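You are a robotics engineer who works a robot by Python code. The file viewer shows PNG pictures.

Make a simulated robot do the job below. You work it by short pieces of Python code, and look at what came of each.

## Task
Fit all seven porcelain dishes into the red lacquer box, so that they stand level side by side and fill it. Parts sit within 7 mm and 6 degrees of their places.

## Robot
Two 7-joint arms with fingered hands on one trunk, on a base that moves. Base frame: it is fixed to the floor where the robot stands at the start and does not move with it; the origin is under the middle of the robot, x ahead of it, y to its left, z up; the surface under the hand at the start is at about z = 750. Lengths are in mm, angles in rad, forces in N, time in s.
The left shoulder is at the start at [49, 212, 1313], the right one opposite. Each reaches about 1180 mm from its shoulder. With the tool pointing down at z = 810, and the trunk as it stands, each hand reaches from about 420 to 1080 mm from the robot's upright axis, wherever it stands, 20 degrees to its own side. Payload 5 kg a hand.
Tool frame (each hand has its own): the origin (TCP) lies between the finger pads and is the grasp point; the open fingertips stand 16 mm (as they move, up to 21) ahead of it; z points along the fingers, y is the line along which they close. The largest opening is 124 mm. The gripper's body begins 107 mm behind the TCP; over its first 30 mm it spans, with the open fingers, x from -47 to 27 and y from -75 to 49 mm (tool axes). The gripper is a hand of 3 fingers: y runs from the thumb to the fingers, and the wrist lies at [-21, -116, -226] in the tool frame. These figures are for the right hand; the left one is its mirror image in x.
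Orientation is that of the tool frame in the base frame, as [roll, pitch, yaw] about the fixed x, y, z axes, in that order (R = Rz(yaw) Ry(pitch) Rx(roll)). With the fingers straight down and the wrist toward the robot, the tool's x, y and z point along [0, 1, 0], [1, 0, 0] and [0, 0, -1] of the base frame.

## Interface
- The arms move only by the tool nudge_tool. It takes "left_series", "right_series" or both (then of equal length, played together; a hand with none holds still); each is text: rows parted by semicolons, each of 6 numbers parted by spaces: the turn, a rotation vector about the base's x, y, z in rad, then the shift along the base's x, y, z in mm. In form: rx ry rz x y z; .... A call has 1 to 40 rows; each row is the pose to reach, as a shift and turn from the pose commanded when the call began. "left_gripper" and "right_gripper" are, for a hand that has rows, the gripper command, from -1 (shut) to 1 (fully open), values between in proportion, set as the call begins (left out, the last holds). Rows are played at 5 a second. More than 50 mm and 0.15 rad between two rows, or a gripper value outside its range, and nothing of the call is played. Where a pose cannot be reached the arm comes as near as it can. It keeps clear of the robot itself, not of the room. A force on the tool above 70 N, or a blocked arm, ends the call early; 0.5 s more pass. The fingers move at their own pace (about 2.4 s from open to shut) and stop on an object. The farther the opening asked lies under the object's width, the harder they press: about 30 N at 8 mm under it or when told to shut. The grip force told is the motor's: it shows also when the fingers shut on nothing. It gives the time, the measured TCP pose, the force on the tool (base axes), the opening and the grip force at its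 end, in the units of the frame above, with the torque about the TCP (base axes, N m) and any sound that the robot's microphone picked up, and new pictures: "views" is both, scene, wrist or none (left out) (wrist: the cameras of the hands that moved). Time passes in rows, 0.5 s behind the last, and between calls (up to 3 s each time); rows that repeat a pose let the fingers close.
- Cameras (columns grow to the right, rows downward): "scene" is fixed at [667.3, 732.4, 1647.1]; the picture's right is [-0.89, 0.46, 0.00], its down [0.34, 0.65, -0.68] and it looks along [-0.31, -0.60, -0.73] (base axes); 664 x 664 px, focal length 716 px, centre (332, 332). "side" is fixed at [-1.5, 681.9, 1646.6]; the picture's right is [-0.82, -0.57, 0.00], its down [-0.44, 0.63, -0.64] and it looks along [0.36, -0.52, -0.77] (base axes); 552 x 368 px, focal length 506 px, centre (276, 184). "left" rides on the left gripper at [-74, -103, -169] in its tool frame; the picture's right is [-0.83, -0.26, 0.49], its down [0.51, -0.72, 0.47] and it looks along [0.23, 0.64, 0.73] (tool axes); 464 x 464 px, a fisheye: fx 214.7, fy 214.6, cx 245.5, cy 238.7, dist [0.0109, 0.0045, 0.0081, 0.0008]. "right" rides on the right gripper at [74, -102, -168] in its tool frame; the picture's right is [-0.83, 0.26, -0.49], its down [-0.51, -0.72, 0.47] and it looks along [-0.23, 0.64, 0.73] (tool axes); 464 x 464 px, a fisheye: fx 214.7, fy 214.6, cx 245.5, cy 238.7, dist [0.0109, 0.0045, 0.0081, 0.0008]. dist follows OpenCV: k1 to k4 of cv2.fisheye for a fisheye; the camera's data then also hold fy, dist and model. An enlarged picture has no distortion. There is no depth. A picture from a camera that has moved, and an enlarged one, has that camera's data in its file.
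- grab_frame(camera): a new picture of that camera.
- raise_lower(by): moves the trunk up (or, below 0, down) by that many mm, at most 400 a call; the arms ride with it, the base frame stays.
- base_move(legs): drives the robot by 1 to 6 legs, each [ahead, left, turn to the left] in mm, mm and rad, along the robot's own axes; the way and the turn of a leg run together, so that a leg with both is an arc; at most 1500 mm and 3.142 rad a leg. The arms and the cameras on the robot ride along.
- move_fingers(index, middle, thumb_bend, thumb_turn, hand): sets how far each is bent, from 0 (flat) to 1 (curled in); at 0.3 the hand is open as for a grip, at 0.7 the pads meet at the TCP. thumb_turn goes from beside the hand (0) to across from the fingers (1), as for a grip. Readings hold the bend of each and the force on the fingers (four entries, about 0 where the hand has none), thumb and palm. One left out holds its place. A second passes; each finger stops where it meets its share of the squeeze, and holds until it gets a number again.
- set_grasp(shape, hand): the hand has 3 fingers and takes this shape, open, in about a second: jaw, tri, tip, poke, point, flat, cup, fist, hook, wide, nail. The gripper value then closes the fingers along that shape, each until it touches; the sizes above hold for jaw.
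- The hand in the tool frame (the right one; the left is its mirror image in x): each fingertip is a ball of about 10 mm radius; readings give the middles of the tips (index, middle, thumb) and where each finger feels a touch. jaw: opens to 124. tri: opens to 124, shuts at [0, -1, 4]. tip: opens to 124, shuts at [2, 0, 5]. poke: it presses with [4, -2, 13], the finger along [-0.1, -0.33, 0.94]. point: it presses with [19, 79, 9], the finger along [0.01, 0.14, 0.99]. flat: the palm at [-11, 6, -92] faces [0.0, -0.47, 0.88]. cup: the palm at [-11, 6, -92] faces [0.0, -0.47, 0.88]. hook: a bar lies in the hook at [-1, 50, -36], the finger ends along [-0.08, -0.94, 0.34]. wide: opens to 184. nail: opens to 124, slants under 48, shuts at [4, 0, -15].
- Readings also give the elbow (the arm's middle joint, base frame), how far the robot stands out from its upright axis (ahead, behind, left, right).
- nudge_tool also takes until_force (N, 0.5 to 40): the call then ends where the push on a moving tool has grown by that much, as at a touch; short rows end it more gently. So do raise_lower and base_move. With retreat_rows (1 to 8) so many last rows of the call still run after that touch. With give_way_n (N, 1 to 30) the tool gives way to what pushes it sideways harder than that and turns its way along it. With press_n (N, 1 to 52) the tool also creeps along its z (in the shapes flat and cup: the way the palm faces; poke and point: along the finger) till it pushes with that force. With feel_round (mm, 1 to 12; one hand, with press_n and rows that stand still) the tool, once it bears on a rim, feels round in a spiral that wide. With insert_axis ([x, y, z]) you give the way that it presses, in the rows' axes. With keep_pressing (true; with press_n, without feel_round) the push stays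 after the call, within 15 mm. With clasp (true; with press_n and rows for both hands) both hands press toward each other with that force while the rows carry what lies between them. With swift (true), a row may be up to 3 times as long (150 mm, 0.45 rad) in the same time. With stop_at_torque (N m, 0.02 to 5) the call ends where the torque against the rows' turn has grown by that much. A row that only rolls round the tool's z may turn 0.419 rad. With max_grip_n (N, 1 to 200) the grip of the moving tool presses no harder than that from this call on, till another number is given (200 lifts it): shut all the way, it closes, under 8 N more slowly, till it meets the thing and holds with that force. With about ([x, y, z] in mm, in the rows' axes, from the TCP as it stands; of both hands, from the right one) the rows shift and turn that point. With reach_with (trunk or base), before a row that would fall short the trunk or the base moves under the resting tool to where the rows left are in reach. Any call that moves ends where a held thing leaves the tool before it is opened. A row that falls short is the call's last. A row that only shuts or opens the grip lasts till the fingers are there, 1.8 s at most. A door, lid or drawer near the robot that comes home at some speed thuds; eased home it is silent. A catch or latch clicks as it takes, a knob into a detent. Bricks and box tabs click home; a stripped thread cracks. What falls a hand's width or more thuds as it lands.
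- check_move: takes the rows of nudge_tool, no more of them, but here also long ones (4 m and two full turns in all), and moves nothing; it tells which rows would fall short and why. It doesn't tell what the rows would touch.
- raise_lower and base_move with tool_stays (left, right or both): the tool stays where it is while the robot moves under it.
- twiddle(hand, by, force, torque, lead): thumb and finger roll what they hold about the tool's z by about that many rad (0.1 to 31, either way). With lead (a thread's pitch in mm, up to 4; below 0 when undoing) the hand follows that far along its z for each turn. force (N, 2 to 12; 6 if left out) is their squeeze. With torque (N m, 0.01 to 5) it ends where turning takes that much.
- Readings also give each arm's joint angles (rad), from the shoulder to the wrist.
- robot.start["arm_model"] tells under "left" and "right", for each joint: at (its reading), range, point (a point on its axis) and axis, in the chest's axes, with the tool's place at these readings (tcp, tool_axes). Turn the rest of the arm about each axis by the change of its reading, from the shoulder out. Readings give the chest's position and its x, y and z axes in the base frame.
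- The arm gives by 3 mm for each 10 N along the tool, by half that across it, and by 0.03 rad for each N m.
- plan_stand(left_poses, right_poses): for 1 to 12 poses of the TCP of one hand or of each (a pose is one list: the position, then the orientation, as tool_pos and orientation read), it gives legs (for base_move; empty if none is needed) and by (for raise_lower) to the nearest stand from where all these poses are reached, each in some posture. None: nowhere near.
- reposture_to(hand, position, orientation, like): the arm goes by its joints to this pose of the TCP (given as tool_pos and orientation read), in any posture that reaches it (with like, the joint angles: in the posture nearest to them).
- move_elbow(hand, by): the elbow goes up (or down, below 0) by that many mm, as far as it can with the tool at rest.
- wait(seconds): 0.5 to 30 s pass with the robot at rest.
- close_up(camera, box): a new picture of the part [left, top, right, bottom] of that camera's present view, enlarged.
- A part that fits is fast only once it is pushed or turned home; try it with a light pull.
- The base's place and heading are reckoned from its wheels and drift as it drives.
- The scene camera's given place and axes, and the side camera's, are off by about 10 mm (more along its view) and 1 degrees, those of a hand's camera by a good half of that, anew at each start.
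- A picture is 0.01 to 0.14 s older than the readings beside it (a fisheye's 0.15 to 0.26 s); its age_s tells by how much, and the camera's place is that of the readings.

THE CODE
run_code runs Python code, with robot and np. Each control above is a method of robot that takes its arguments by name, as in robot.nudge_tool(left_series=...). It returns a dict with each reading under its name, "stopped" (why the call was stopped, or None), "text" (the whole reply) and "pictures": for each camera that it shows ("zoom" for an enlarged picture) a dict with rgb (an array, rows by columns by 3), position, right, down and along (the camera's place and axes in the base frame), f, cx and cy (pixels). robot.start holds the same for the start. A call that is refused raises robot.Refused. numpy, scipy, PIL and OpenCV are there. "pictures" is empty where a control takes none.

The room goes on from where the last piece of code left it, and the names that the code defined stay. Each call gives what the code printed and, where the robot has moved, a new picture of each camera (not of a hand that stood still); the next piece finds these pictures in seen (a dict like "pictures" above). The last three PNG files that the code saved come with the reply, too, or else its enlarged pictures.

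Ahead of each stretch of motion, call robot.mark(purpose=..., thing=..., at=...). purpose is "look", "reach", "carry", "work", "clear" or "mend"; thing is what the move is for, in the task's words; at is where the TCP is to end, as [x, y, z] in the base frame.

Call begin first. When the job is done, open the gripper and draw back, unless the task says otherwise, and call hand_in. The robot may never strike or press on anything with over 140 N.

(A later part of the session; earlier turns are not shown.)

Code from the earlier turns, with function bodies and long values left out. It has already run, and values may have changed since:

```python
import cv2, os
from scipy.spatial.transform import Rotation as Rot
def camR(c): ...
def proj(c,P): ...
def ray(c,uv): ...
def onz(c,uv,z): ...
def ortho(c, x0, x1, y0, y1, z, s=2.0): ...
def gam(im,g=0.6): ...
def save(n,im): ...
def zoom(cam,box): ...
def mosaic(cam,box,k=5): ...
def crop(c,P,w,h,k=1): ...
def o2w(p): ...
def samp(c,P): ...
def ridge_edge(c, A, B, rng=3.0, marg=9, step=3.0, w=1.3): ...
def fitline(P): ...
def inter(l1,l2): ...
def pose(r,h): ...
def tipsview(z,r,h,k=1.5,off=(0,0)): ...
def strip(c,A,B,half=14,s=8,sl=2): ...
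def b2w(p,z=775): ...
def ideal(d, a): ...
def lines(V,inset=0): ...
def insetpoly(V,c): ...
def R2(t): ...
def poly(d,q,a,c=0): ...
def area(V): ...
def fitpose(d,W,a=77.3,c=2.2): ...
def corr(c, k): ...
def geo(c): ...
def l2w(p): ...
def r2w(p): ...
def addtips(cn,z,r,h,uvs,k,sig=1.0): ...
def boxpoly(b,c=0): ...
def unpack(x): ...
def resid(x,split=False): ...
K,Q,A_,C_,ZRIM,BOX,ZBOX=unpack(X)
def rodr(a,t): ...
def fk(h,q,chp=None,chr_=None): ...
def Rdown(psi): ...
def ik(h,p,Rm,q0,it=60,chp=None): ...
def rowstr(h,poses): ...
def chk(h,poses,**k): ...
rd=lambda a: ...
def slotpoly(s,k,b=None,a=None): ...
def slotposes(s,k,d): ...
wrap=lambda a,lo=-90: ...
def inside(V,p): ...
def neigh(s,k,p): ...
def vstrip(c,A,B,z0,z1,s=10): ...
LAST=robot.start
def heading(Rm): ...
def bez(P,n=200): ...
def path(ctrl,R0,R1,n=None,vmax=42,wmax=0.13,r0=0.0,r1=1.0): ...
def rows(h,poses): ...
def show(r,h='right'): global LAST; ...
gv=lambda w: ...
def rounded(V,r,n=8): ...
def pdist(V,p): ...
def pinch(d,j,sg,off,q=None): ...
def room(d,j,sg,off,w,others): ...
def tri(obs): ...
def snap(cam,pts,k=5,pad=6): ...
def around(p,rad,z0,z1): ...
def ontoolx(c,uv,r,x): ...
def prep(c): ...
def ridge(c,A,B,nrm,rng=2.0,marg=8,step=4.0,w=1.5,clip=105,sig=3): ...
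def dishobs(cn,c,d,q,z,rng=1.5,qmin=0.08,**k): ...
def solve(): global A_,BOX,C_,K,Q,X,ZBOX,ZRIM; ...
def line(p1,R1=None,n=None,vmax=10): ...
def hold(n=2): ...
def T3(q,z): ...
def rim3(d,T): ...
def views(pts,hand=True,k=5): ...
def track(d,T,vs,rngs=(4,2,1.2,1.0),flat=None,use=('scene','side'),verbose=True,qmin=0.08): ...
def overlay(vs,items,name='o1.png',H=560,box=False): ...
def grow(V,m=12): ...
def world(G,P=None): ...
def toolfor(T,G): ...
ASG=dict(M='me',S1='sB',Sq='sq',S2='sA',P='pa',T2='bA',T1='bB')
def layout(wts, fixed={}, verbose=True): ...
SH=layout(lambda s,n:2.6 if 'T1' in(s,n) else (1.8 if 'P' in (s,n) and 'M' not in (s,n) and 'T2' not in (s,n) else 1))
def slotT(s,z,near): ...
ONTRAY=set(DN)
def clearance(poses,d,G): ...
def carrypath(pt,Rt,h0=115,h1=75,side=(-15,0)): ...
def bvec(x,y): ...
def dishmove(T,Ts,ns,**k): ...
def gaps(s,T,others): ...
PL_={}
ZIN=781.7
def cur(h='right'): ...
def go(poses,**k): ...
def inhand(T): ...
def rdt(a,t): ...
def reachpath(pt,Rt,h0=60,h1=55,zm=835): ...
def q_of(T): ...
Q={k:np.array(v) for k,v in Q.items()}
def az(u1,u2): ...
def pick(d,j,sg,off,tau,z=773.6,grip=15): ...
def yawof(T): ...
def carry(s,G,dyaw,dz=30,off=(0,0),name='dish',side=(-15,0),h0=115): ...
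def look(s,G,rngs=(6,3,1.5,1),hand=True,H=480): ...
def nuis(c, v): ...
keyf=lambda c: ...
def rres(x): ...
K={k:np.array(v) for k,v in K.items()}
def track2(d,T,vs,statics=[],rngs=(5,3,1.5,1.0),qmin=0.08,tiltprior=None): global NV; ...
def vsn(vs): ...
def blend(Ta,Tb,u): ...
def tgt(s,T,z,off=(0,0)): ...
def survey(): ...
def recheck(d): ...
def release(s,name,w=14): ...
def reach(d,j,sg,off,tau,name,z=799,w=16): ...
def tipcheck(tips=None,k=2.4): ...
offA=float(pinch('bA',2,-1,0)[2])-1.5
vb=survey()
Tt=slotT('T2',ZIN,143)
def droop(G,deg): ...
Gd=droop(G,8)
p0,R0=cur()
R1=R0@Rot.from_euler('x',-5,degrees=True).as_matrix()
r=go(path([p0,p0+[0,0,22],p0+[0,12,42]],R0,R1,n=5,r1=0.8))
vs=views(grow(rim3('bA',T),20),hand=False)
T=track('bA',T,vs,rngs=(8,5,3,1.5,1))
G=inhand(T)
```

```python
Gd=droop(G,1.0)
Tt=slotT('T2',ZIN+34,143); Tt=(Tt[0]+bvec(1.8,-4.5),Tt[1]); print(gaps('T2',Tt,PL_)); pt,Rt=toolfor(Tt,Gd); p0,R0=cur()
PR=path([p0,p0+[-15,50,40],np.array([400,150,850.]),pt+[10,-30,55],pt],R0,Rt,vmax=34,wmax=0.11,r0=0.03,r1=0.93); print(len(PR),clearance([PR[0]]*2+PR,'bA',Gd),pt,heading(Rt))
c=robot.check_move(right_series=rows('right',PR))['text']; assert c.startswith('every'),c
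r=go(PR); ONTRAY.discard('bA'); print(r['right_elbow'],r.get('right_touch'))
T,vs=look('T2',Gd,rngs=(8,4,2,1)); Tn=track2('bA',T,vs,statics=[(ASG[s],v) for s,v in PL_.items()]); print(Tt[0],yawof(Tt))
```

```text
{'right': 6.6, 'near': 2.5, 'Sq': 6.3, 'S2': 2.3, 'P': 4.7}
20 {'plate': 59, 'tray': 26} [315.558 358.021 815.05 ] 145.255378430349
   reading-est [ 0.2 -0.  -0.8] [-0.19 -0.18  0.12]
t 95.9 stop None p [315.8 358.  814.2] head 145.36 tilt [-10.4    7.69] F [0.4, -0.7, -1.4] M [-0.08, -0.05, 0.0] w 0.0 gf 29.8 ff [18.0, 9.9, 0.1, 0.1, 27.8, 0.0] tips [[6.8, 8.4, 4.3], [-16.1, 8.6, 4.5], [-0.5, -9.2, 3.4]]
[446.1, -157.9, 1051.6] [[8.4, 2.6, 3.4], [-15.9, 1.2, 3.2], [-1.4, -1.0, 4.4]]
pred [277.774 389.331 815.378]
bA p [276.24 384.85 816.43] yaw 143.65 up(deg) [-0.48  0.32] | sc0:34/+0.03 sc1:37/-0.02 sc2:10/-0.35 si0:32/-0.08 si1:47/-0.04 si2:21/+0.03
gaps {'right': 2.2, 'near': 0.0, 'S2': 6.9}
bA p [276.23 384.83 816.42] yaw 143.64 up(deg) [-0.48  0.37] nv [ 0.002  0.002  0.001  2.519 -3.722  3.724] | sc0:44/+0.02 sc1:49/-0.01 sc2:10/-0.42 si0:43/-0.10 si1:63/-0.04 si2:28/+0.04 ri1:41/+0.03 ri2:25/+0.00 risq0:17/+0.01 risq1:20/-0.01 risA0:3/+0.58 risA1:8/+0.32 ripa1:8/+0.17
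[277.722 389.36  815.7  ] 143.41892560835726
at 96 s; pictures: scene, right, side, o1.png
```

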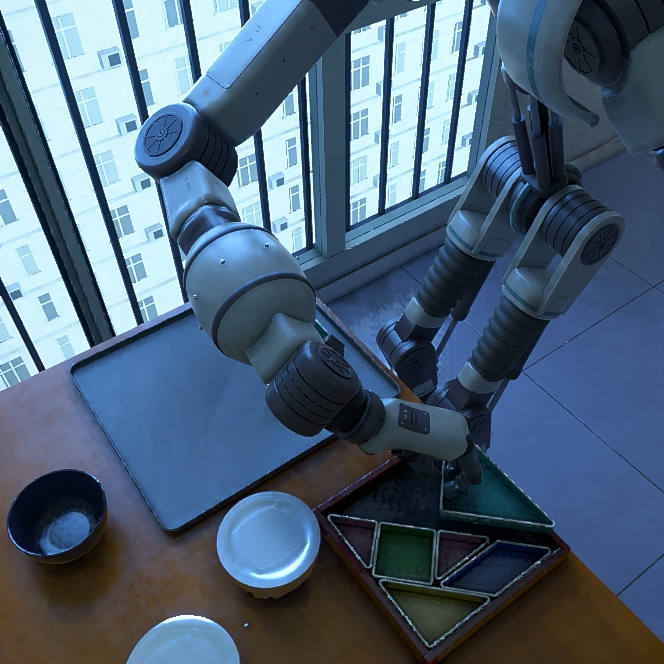

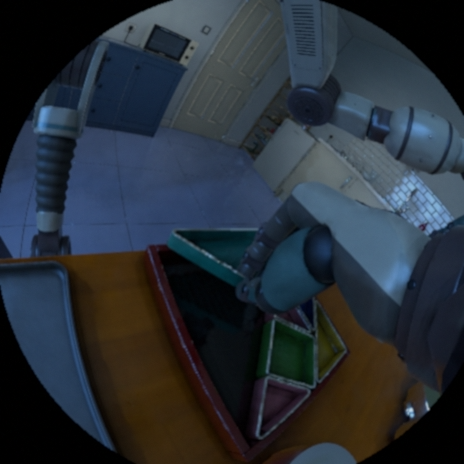

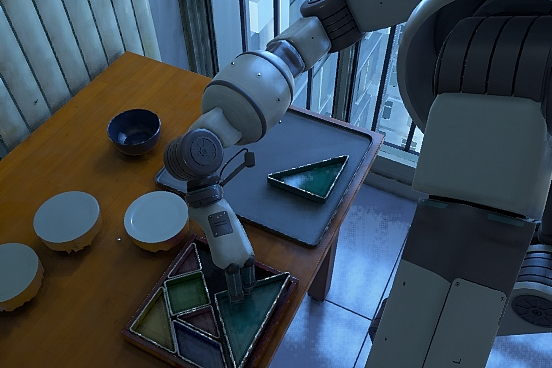

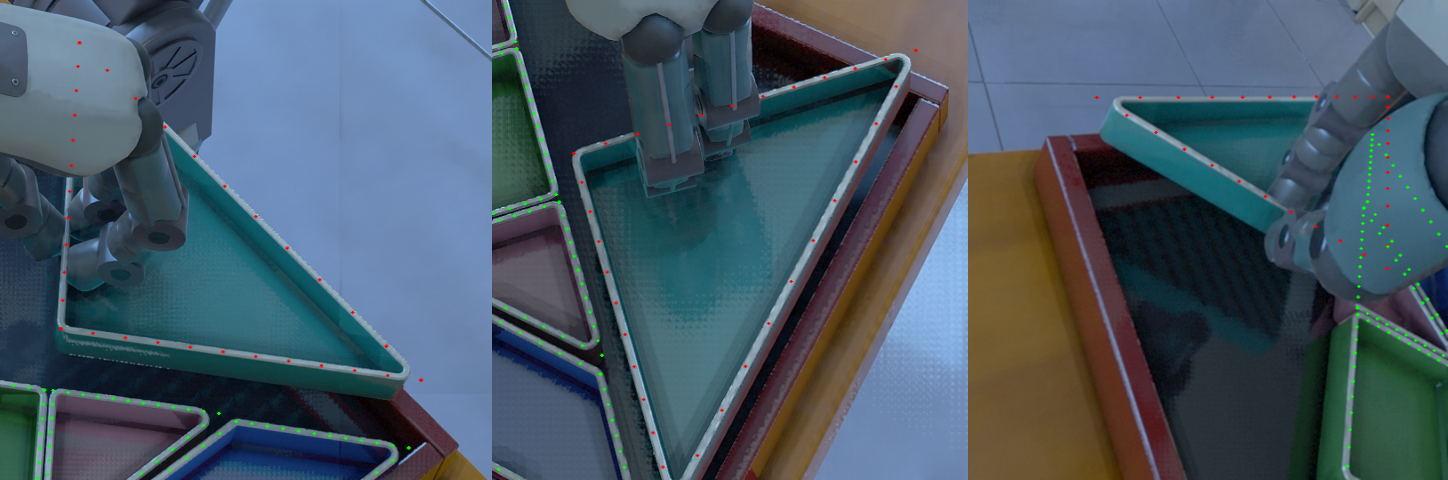

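```python
r,G=dishmove(T,[tgt('T2',T,ZIN+26,(1.8,-5.2)),tgt('T2',T,ZIN+8,(1.8,-5.2)),tgt('T2',T,ZIN+2.5,(0.3,0)),tgt('T2',T,ZIN-3,(0.3,0))],[2,4,3,3],until_force=3.5)
T,vs=look('T2',G,rngs=(3,1.6,1,0.8)); print(tgt('T2',T,ZIN)[0])
```

```text
reading-est [ 0.8 -0.1 -0. ] [ 0.35 -0.05 -0.03]
t 99.1 stop stopped in row 12 (right hand): the force on the tool changed by as much as was asked; the commanded pose now lies on the row's line, as far along as the tool got p [315.6 366.5 777.9] head 145.11 tilt [-10.89   8.53] F [0.6, -0.7, -0.4] M [-0.07, -0.03, -0.03] w 0.5 gf 30.4 ff [18.0, 10.3, 0.1, 0.1, 28.3, 0.0] tips [[6.8, 8.4, 4.3], [-16.3, 8.3, 4.1], [-1.0, -8.7, 1.6]]
pred [275.809 393.56  780.063]
bA p [274.92 394.13 781.97] yaw 143.22 up(deg) [ 0.11 -0.07] | sc0:34/+0.01 sc1:38/-0.02 sc2:13/-0.19 si0:27/-0.02 si1:40/+0.04 si2:19/+0.05
gaps {'left': 4.3, 'near': 0.1, 'S2': 0.1, 'P': 2.5}
[275.282 393.548 781.7  ]
at 99 s; pictures: scene, right, side, o1.png
```

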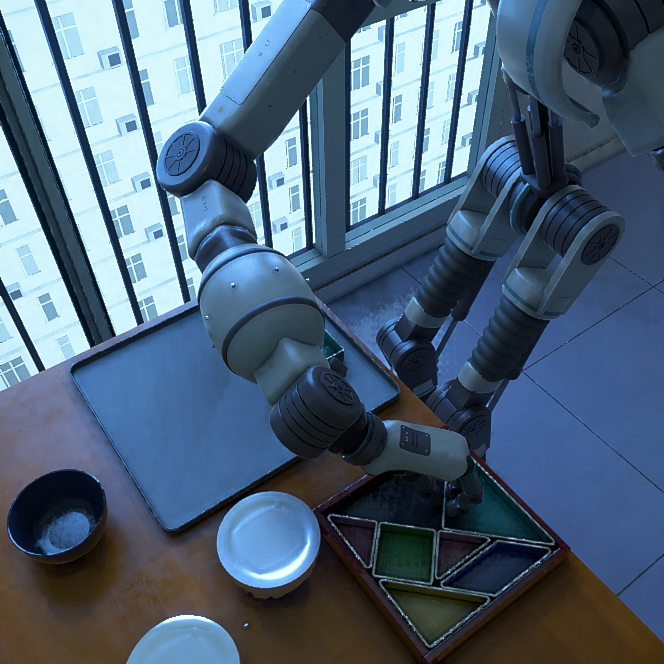

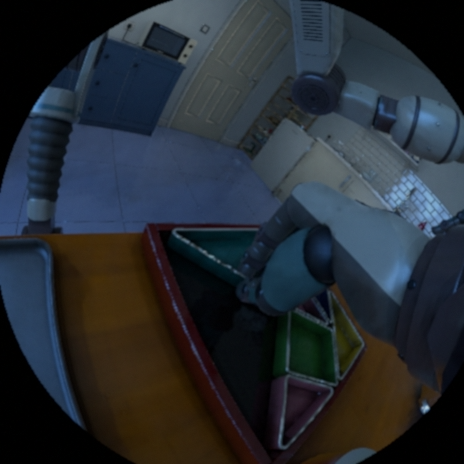

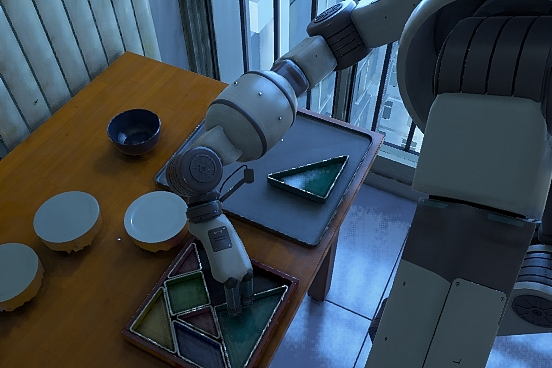

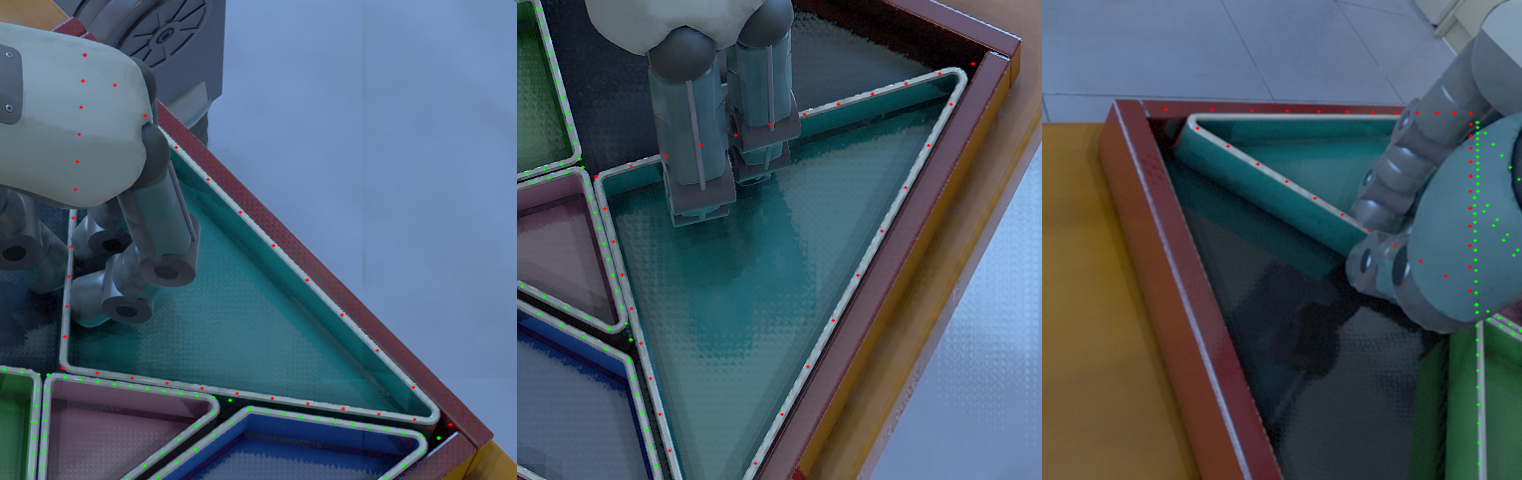

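```python
PL_['T2']=T3(q_of(T),ZIN)
def insidepose(ti,tt,z,dthumb=17.0):
    V=poly('bB',Q['bB'],A_,C_+1.5); m=(V[1]+V[2])/2; u=V[0]-m; H=np.linalg.norm(u); u/=H
    dd=np.array(ti[:2])-np.array(tt[:2]); a=np.degrees(np.arctan2(u[1],u[0]))-np.degrees(np.arctan2(dd[0],dd[1]))
    tau=np.degrees(np.arctan2(ti[2]-tt[2]-0.8,dd[1])); Rm=rdt(a,tau)
    p=np.array([*(m+u*dthumb),0])-Rm@np.array(tt); p[2]=z
    print('H',H,'heading',a,'tau',tau,'index from apex',H-dthumb-np.linalg.norm(dd),((p+Rm@np.array(ti))[:2]-m)@R2(np.pi/2)@u); return p,Rm
pt,Rt=insidepose([8.5,24,7],[0,-37,7.5],802)
release('T2','large green triangular dish')
PR=reachpath(pt,Rt); c=robot.check_move(right_series=rows('right',PR))['text']; assert c.startswith('every'),c
robot.mark(purpose='reach',thing='last large green triangular dish',at=[float(pt[0]),float(pt[1]),777.0])
r=go(PR,right_gripper=gv(42)); print(r['right_elbow'],r['stands out'],r['right_bend'])
r=robot.move_fingers(index=0.605,middle=0.85,thumb_bend=0.52,hand='right'); show(r); print(r['right_bend'])
for s in PL_: PL_[s]=T3(q_of(PL_[s]),ZIN)
vb=survey(); Tq=recheck('bB'); print(gaps('T1',slotT('T1',ZIN,-126),PL_))
```

```text
H 100.26780368418784 heading 135.48217194487341 tau -1.2208727869734992 index from apex 21.67843771894998 0.0004408650578062456
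   reading-est [ 0.7 -1.   0.7] [ 0.31  0.06 -0.02]
t 100.8 stop None p [315.8 365.6 782.1] head 145.11 tilt [-10.99   8.6 ] F [-0.5, -0.8, 4.0] M [-0.07, -0.02, 0.01] w 15.3 gf 0.2 ff [0.0, 0.1, 0.0, 0.0, 3.9, 0.0] tips [[8.0, 17.5, 5.6], [-14.8, 16.6, 5.1], [0.6, -20.9, 3.6]]
   reading-est [ 1.7 -0.9 -1.5] [-0.05 -0.05  0.1 ]
t 103.7 stop None p [354.7  40.5 800.5] head 135.58 tilt [ 0.92 -0.91] F [0.5, -0.6, 0.0] M [0.04, 0.0, -0.01] w 44.1 gf 0.0 ff [0.0, 0.0, 0.0, 0.0, 0.1, 0.0] tips [[7.7, 31.3, 4.7], [-14.9, 30.8, 4.6], [0.1, -32.2, 3.2]]
[403.8, -457.5, 1103.9] [545.0, 260.0, 864.0, 533.0] [0.57, 0.56, 0.55, 1.0]
t 105.0 stop None p [354.3  40.4 800.6] head 135.58 tilt [ 0.92 -0.91] F [0.3, 0.4, 0.3] M [0.04, -0.01, -0.01] w 49.3 gf 0.0 ff [0.0, 0.0, 0.0, 0.0, 0.0, 0.1] tips [[7.7, 25.5, 5.3], [-14.4, -13.0, -24.3], [-0.9, -39.8, 2.8]]
[0.6, 0.82, 0.57, 1.0]
me p [411.02 484.76 781.7 ] yaw -172.02 up(deg) [ 0. -0.] | sc0:21/+0.01 sc1:31/-0.01 sc2:21/+0.01 si0:21/+0.11 si1:31/+0.02 si2:21/+0.05
    shift [-0. -0.  0.] off target [0.7 0.4 0. ]
sB p [447.81 360.92 781.7 ] yaw -37.01 up(deg) [ 0. -0.] | sc0:14/-0.00 sc1:22/-0.00 sc2:14/+0.00 si0:12/+0.07 si1:20/+0.15 si2:14/+0.05
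    shift [ 0.  0. -0.] off target [ 0.7 -0.  -0. ]
sq p [404.51 409.65 781.7 ] yaw -126.45 up(deg) [ 0. -0.] | sc0:15/-0.01 sc1:15/-0.00 sc2:15/+0.00 sc3:15/+0.01 si0:15/+0.05 si1:15/+0.02 si2:15/+0.05 si3:13/-0.02
    shift [-0. -0.  0.] off target [0.5 0.1 0. ]
sA p [345.38 436.88 781.7 ] yaw 53.71 up(deg) [ 0. -0.] | sc0:13/+0.11 sc1:21/-0.00 sc2:14/-0.01 si0:14/+0.05 si1:20/+0.06 si2:13/+0.22
    shift [0.1 0.1 0. ] off target [ 0.8 -0.3  0. ]
pa p [312.74 479.79 781.7 ] yaw -37.10 up(deg) [ 0. -0.] | sc0:15/+0.08 sc1:22/+0.09 sc2:2/+0.45 sc3:22/+0.08 si0:9/+0.21 si1:23/+0.08 si2:15/+0.21 si3:8/+0.11
    shift [ 0.1  0.  -0. ] off target [ 1.8  1.4 -0. ]
bA p [274.87 394.09 781.7 ] yaw 143.29 up(deg) [ 0. -0.] | sc0:34/+0.01 sc1:49/-0.12 sc2:34/+0.01 si0:27/-0.12 si1:41/+0.15 si2:33/-0.05
    shift [-0.1 -0.   0. ] off target [-0.4  0.5  0. ]
M {'far': 0.0, 'left': 0.3, 'Sq': 0.7, 'P': 0.3}
S1 {'far': -0.1, 'Sq': 0.7}
Sq {'far': 1.5, 'M': 0.7, 'S1': 0.7, 'S2': 0.8, 'P': 7.4}
S2 {'Sq': 0.8, 'P': 2.4, 'T2': 0.4}
P {'left': -0.2, 'M': 0.3, 'Sq': 7.4, 'S2': 2.4, 'T2': 2.7}
T2 {'left': 4.3, 'near': 0.2, 'S2': 0.4, 'P': 2.7}
bB p [366.89  24.76 774.82] yaw -81.61 up(deg) [ 0. -0.] | sc0:15/-0.07 sc1:34/-0.01 sc2:32/-0.01 si0:34/+0.04 si1:32/+0.05 si2:32/+0.01
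moved [ 0.04  0.04 -0.  ]
{'right': 2.1, 'near': 7.1, 'S1': 2.4, 'Sq': 3.1, 'S2': 4.4, 'T2': 3.4}
at 105 s; pictures: scene, right, side, o1.png
```

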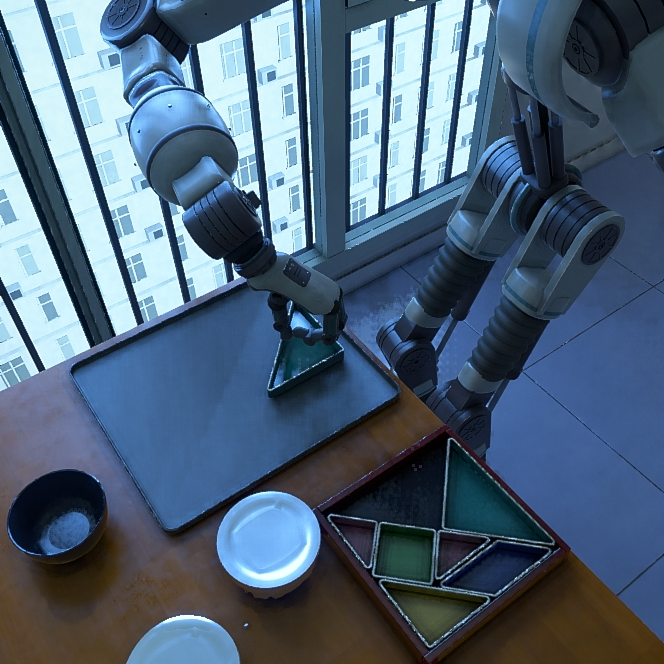

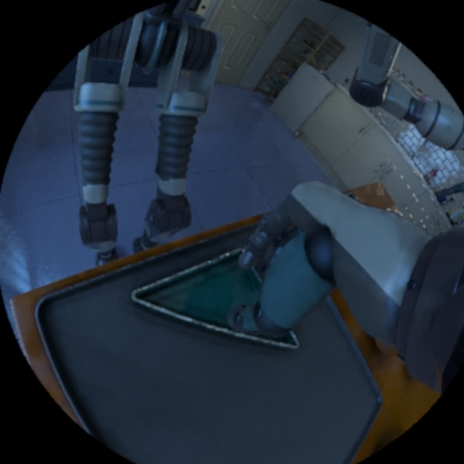

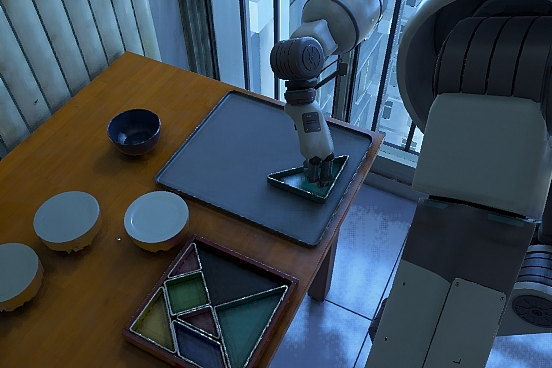

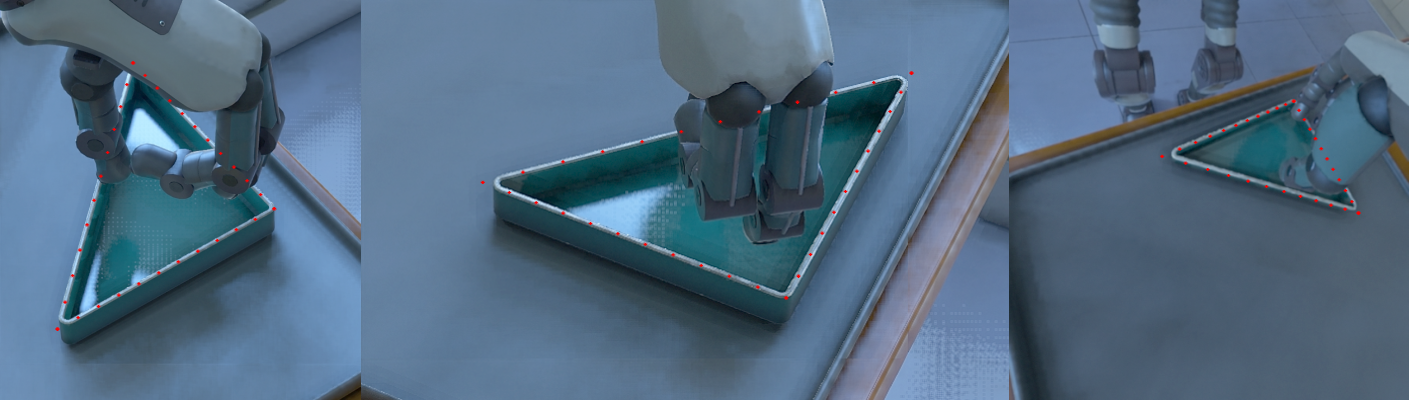

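```python
print(LAST['text'][-700:])
p,Rm=cur(); ti=[7.9,25.3,5.2]; tt=[-0.4,-39.5,3.0]
for i,(cn,kk) in enumerate((('scene',1.5),('side',2.0))):
    c=corr(snap(cn,around(p,50,p[2]-20,p[2]+25),6,2),K[cn]); im=cv2.resize(gam(c['rgb'],0.5),None,fx=kk,fy=kk,interpolation=cv2.INTER_CUBIC)
    for t in (ti,tt):
        P=p+Rm@np.array(t); uv=proj(c,P)*kk; cv2.circle(im,(int(uv[0]),int(uv[1])),int(kk*10*c['f']/((P-c['position'])@c['along'])),(255,0,0),1); print(cn,uv.round(),'px/mm %.1f'%(kk*c['f']/((P-c['position'])@c['along'])))
        u2=proj(c,P+[0,0,30])*kk; cv2.line(im,(int(uv[0]),int(uv[1])),(int(u2[0]),int(u2[1])),(255,255,0),1)
    save('o%d.png'%(i+1),im)
    if i==0: cs_,ks_=c,kk
```

```text
-2.346]
right_force: [0.3, 0.4, 0.3]
right_mean force: [-0.02, 0.13, -0.23]
right_moment: [0.04, -0.01, -0.01]
right_gripper_width: 49.3
right_gripper_force: 0.0
right_shape: fingers
right_bend: [0.6, 0.82, 0.57, 1.0]
right_finger forces: [0.0, 0.0, 0.0, 0.0, 0.0, 0.1]
right_fingertips: [[7.7, 25.5, 5.3], [-14.4, -13.0, -24.3], [-0.9, -39.8, 2.8]]
right_joint angles: [1.382, 0.609, -1.672, 2.086, 1.508, -1.059, -0.998]
right_elbow: [403.8, -457.5, 1103.9]
trunk travel left (down, up): [-501.0, 63.0]
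robot x, y, heading: [1.5, -1.0, -0.001]
stands out: [545.0, 260.0, 864.0, 533.0]
chest position: [30.9, 0.3, 1321.0]
chest axes: [[0.9429, 0.0, -0.3331], [0.0, 1.0, 0.0], [0.3331, 0.0, 0.9429]]
scene [563. 411.] px/mm 5.7
scene [201. 353.] px/mm 5.6
side [484. 516.] px/mm 5.5
side [360. 248.] px/mm 5.4
at 105 s; pictures: o1.png, o2.png
```

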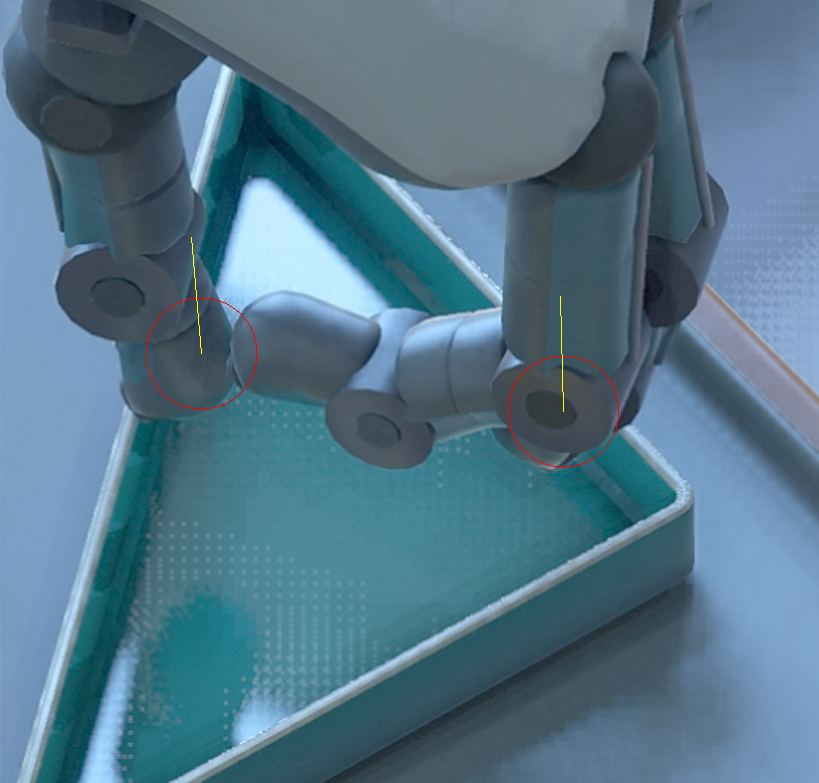

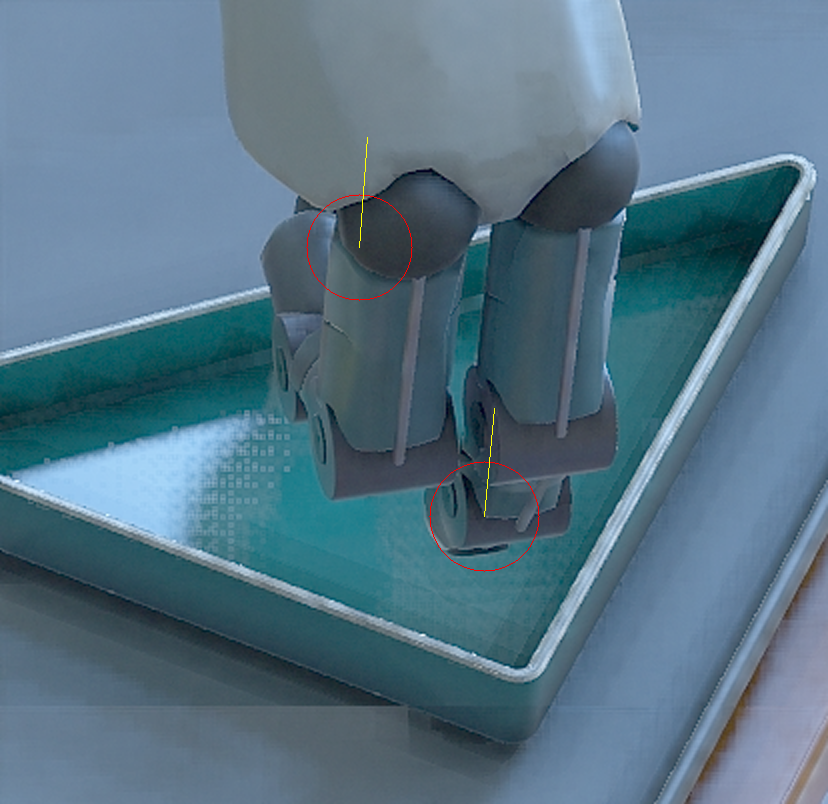

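```python
vs=views(grow(rim3('bB',T3(Q['bB'],ZRIM)),15)); _=track2('bB',T3(Q['bB'],ZRIM),vs,rngs=(5,3,1.5,1)); print('cam-located TCP minus EST',pose(LAST,'right')[0]+NV[3:]-cur()[0])
ERR=np.array([2.6,-2.5,0])
pt,Rt=insidepose(ti,tt,773.0,dthumb=15.0); pt=pt-ERR; p0,R0=cur(); print(p0,pt)
up=np.array([*pt[:2],793.0])
r=go(path([p0,up],R0,Rt,n=2)+path([up,pt],Rt,Rt,n=5),until_force=2.5); print(r.get('right_touch'))
T=T3(Q['bB'],ZRIM); vs=views(grow(rim3('bB',T),15)); T=track('bB',T,vs); overlay(vs,[],H=560)
```

```text
bB p [366.87  24.8  774.86] yaw -81.60 up(deg) [ 0.02 -0.02] nv [-0.     0.    -0.001  1.415 -2.243  0.093] | sc0:19/-0.09 sc1:46/-0.01 sc2:44/-0.02 si0:44/-0.05 si1:42/-0.04 si2:43/-0.03 ri0:44/+0.01 ri1:63/+0.01 ri2:10/+0.00
cam-located TCP minus EST [ 2.237 -2.989 -0.857]
H 100.26780368418784 heading 136.11586233385387 tau 1.2376792316708376 index from apex 19.93840754431831 -0.00411657513620247
[353.478  41.147 801.55 ] [349.757  43.726 773.   ]
   reading-est [-0.3  1.  -0. ] [-0.37  0.03 -0.19]
t 107.2 stop stopped in row 7 (right hand): the force on the tool changed by as much as was asked; the commanded pose now lies on the row's line, as far along as the tool got p [349.5  44.7 776. ] head 135.92 tilt [-0.92  0.5 ] F [0.7, -0.3, 2.7] M [-0.11, -0.09, -0.02] w 48.8 gf 1.4 ff [0.0, 0.0, 0.0, 0.0, 3.3, 0.0] tips [[7.7, 25.5, 5.3], [-13.9, -16.3, -33.9], [-0.7, -38.0, 3.4]]
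[None, None, [4.5, -43.7, 17.4]]
bB p [366.62  24.86 774.81] yaw -81.48 up(deg) [0.06 0.  ] | sc0:4/-0.07 sc1:25/-0.01 sc2:30/-0.01 si0:26/-0.01 si1:32/-0.03 si2:29/+0.02
at 107 s; pictures: scene, right, side, o1.png
```

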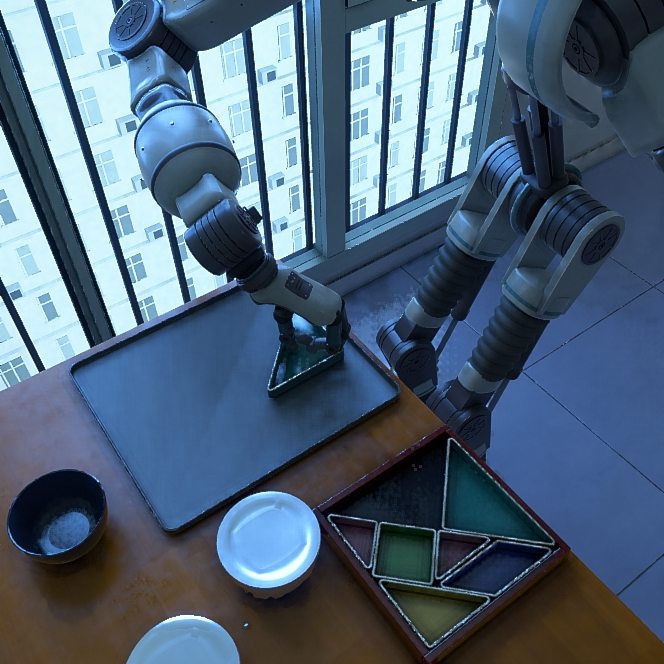

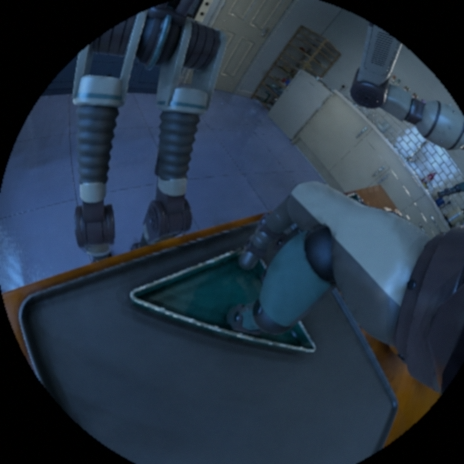

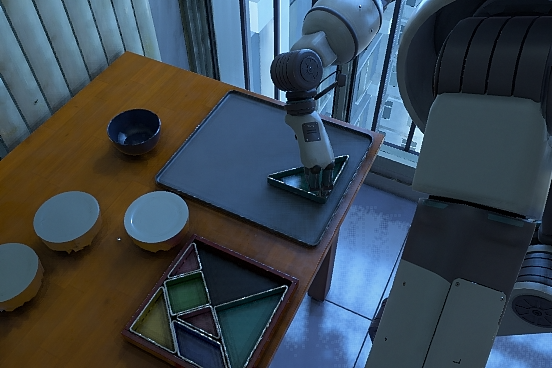

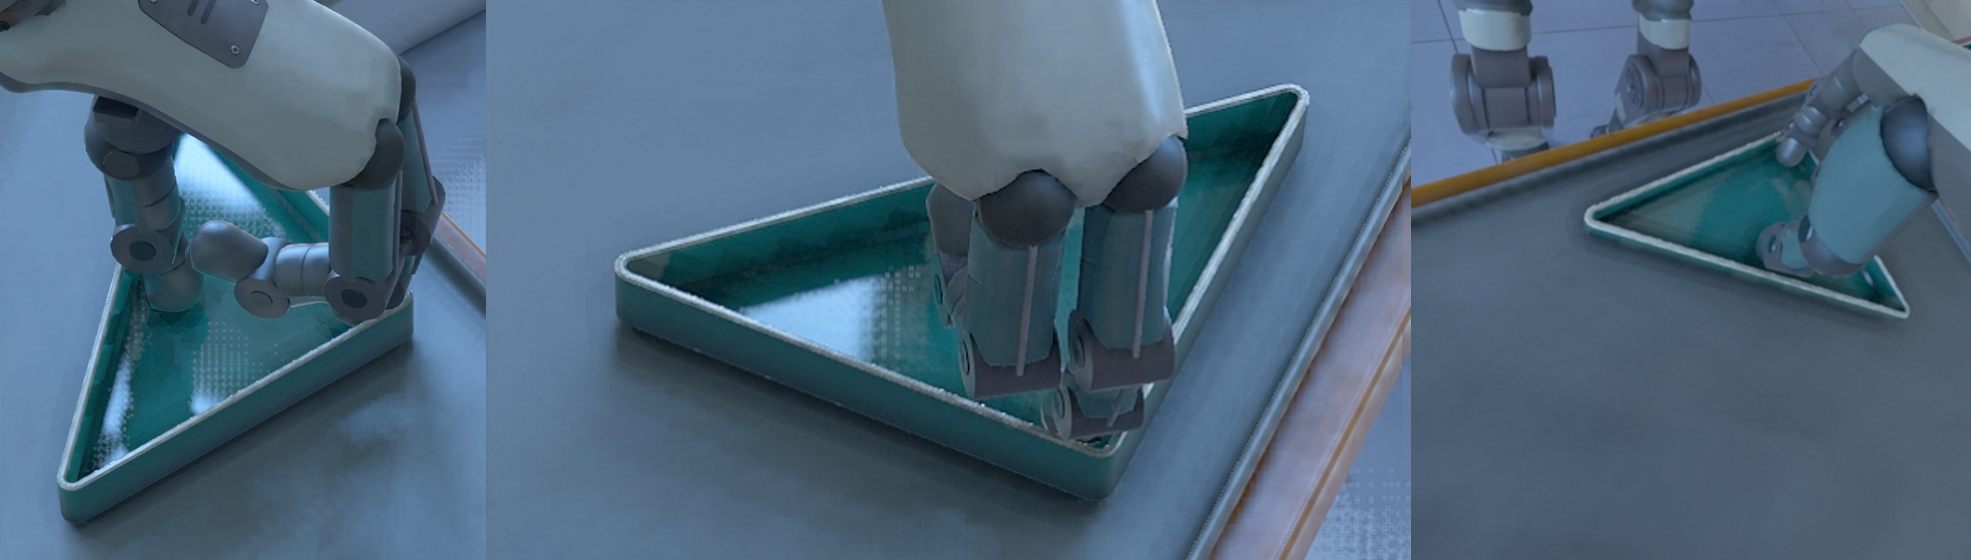

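```python
r=robot.move_fingers(index=0.565,thumb_bend=0.485,hand='right'); show(r); print(r['right_bend'],r.get('right_touch'),r.get('right_mean force'))
vs=views(grow(rim3('bB',T),15)); T=track('bB',T,vs); overlay(vs,[],H=560)
```

```text
t 108.0 stop None p [348.8  44.5 775.5] head 135.92 tilt [-1.13  0.61] F [-0.7, 1.1, 5.0] M [0.05, 0.11, -0.12] w 57.0 gf 16.5 ff [17.8, 0.0, 0.1, 0.0, 15.0, 0.0] tips [[8.9, 23.6, 2.9], [-13.9, -16.3, -33.9], [-1.8, -47.0, 3.6]]
[0.62, 0.85, 0.41, 1.0] [[9.5, 34.9, 1.2], None, [-2.3, -58.3, -0.7]] [-0.59, 0.43, 3.93]
bB p [368.21  23.61 774.86] yaw -81.21 up(deg) [ 0.13 -0.  ] | sc0:6/-0.00 sc1:23/-0.01 sc2:30/+0.08 si0:27/+0.05 si1:31/-0.04 si2:30/-0.08
at 108 s; pictures: scene, right, side, o1.png
```

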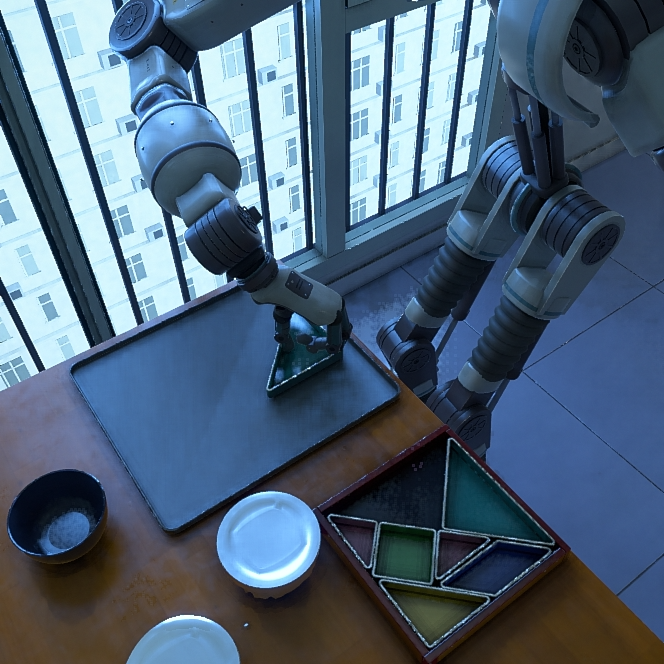

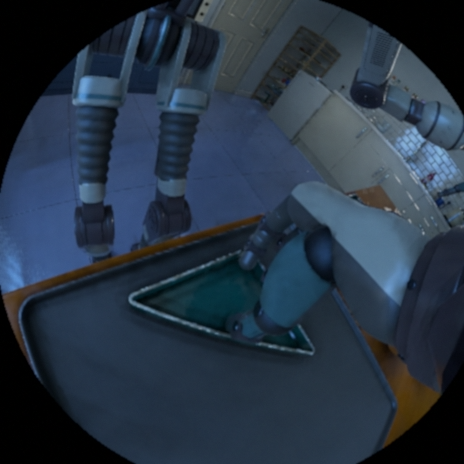

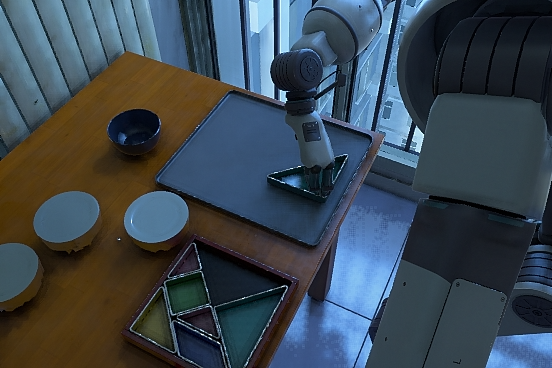

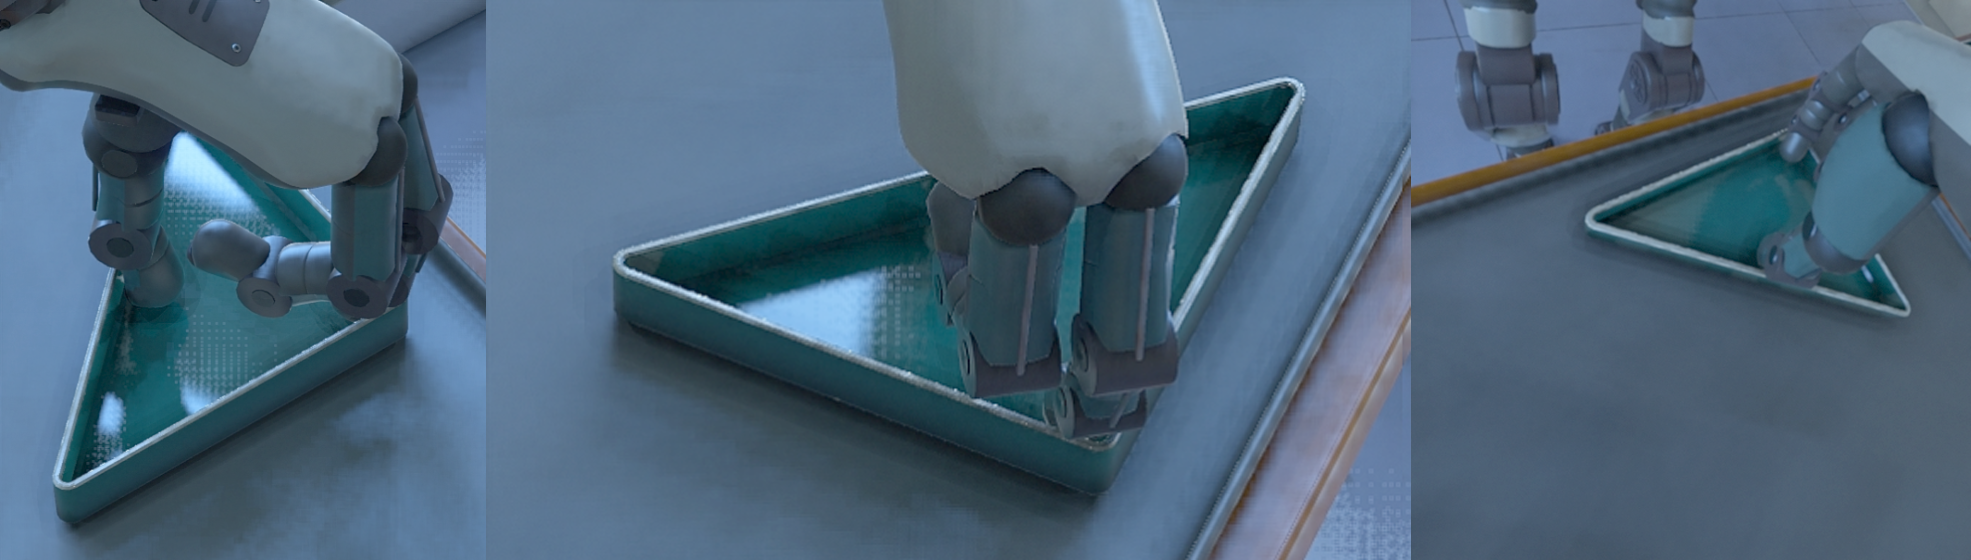

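```python
G=inhand(T); p0,R0=cur()
robot.mark(purpose='carry',thing='last large green triangular dish',at=[352.0,345.0,783.0])
r=go(path([p0,p0+[0,0,13]],R0,R0,n=3)+[(p0+[0,0,13],R0)]); print(r['right_bend'],r.get('right_touch'),r.get('right_mean force'))
T=world(G); vs=views(grow(rim3('bB',T),20)); print(T[0]); T=track('bB',T,vs,rngs=(10,6,3,1.5,1)); overlay(vs,[(rim3('bB',T),(255,0,0))],H=560)
```

```text
reading-est [-1.5 -0.5 -0.2] [-0.14  0.23 -0.07]
t 109.1 stop None p [348.2  43.5 788.8] head 135.98 tilt [-1.13  0.61] F [0.0, 0.6, -1.1] M [0.03, 0.05, -0.02] w 61.7 gf 11.7 ff [12.4, 0.0, 0.2, 0.1, 10.0, 0.1] tips [[7.8, 27.5, 4.1], [-13.9, -16.3, -33.9], [-4.2, -47.6, 4.1]]
[0.59, 0.85, 0.41, 1.0] [[9.2, 35.9, 7.4], None, [-4.8, -58.1, 7.0]] None
[367.759  23.443 787.787]
bB p [368.68  23.88 779.59] yaw -80.44 up(deg) [ 0.73 -3.12] | sc0:8/-0.25 sc1:26/-0.01 sc2:31/+0.25 si0:25/+0.03 si1:31/+0.02 si2:23/-0.30
at 109 s; pictures: scene, right, side, o1.png
```

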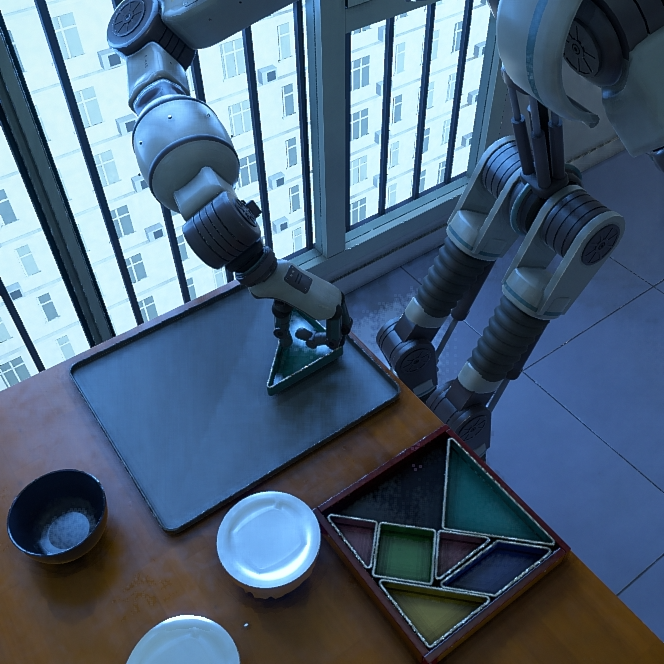

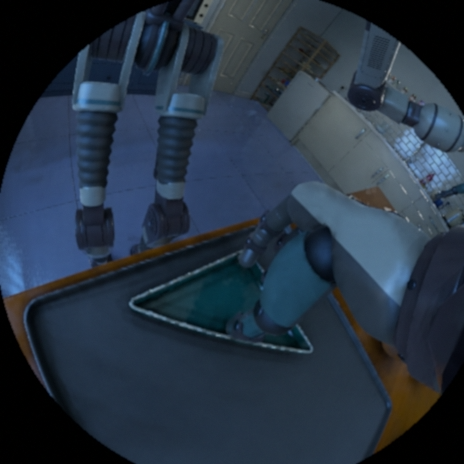

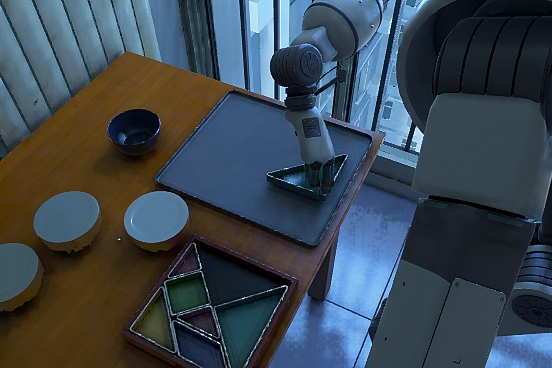

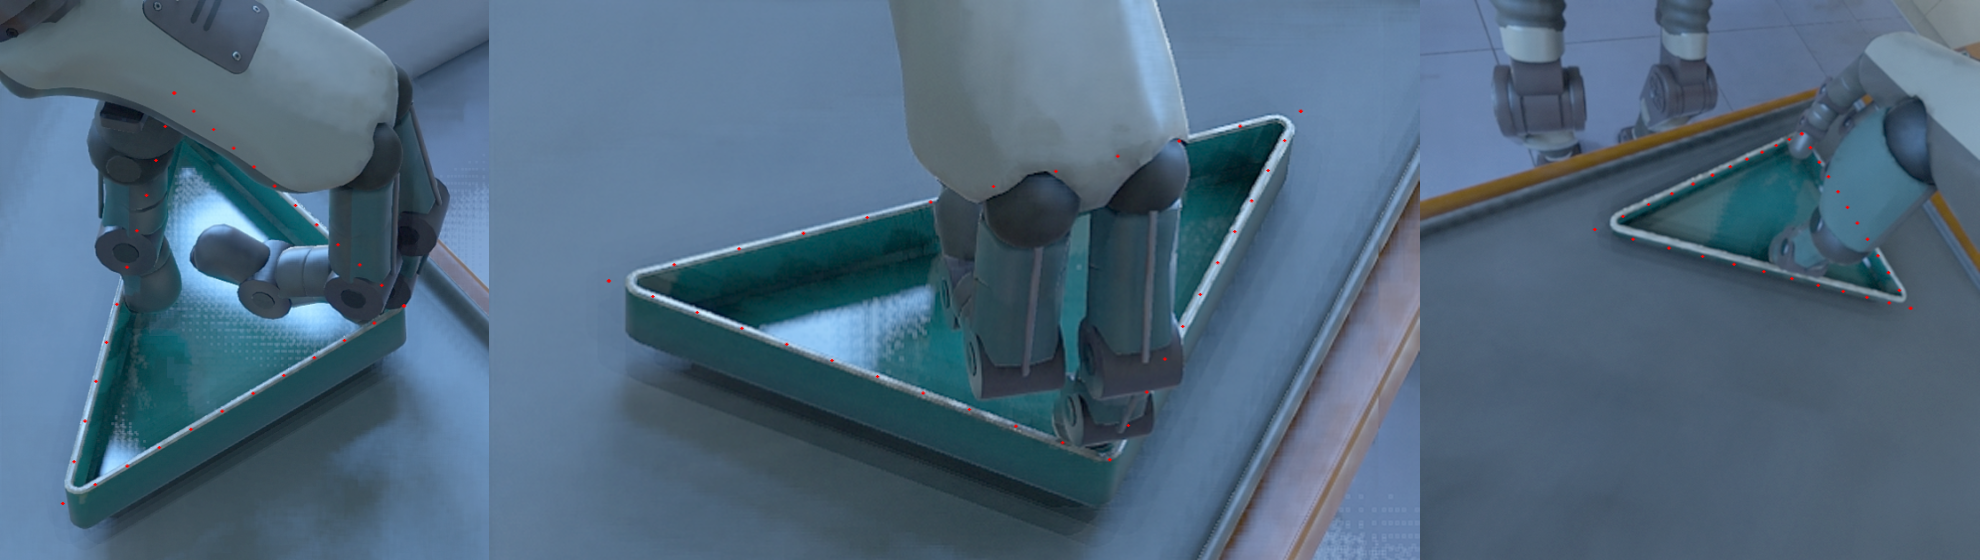

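```python
p0,R0=cur()
robot.mark(purpose='mend',thing='last large green triangular dish',at=[*map(float,pinch('bB',1,-1,0)[0]),774.5])
r=go(path([p0,p0+[0,0,-7]],R0,R0,n=3)); print(r.get('right_touch'))
T=T3(q_of(T),ZRIM); vs=views(grow(rim3('bB',T),20),hand=False); T=track('bB',T,vs,rngs=(5,3,1.5,1)); Q['bB']=q_of(T)
if T[0][2]<ZRIM+2.5:
    pg,ag,_=pinch('bB',1,-1,-1.5); p0,R0=cur(); pt=np.array([*pg,798.0])-ERR
    PR=[(p0,R0)]+path([p0,p0+[0,0,28],pt+[0,0,8],pt],R0,rdt(ag,5.5),n=6,r0=0.2); print([p.round() for p,_ in PR])
    r=go(PR,right_gripper=gv(15)); print(r['right_shape'],r['right_bend'])
    Tq=recheck('bB')
```

```text
reading-est [-0.4  0.5  1.3] [-0.42 -0.17 -0.11]
t 110.1 stop None p [348.8  44.4 783.3] head 135.92 tilt [-0.8   0.29] F [0.2, -1.4, 4.5] M [-0.24, -0.23, -0.04] w 61.7 gf 14.6 ff [16.7, 0.0, 0.0, 0.1, 12.5, 0.0] tips [[7.8, 27.5, 4.1], [-13.9, -16.3, -33.9], [-4.2, -47.6, 4.1]]
[[10.1, 35.1, 7.0], None, [-5.3, -58.1, 5.7]]
bB p [368.74  23.47 775.79] yaw -80.26 up(deg) [ 1.45 -1.01] | sc0:7/-0.03 sc1:25/-0.01 sc2:33/-0.01 si0:28/+0.02 si1:30/-0.03 si2:30/+0.02
[array([349.,  44., 782.]), array([350.,  43., 789.]), array([357.,  37., 798.]), array([368.,  27., 803.]), array([380.,  17., 804.]), array([389.,   9., 802.]), array([393.,   5., 798.])]
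   reading-est [-1.1 -1.7 -1.1] [0.25 0.36 0.01]
t 112.0 stop None p [392.1   3.3 796.9] head 144.75 tilt [-4.84  3.42] F [-0.2, 0.1, 0.1] M [-0.01, 0.03, 0.02] w 16.5 gf 0.0 ff [0.0, 0.0, 0.0, 0.0, 0.0, 0.0] tips [[8.3, 13.3, 4.5], [-14.7, 16.1, 3.9], [-0.5, -15.8, 2.4]]
jaw [0.68, 0.67, 0.65, 1.0]
bB p [367.95  26.38 774.82] yaw -80.58 up(deg) [ 0. -0.] | sc0:20/-0.08 sc1:43/-0.01 sc2:30/-0.02 si0:34/+0.04 si1:36/-0.05 si2:33/+0.03
moved [-0.78  2.91 -0.01]
at 112 s; pictures: scene, right, side, o1.png
```

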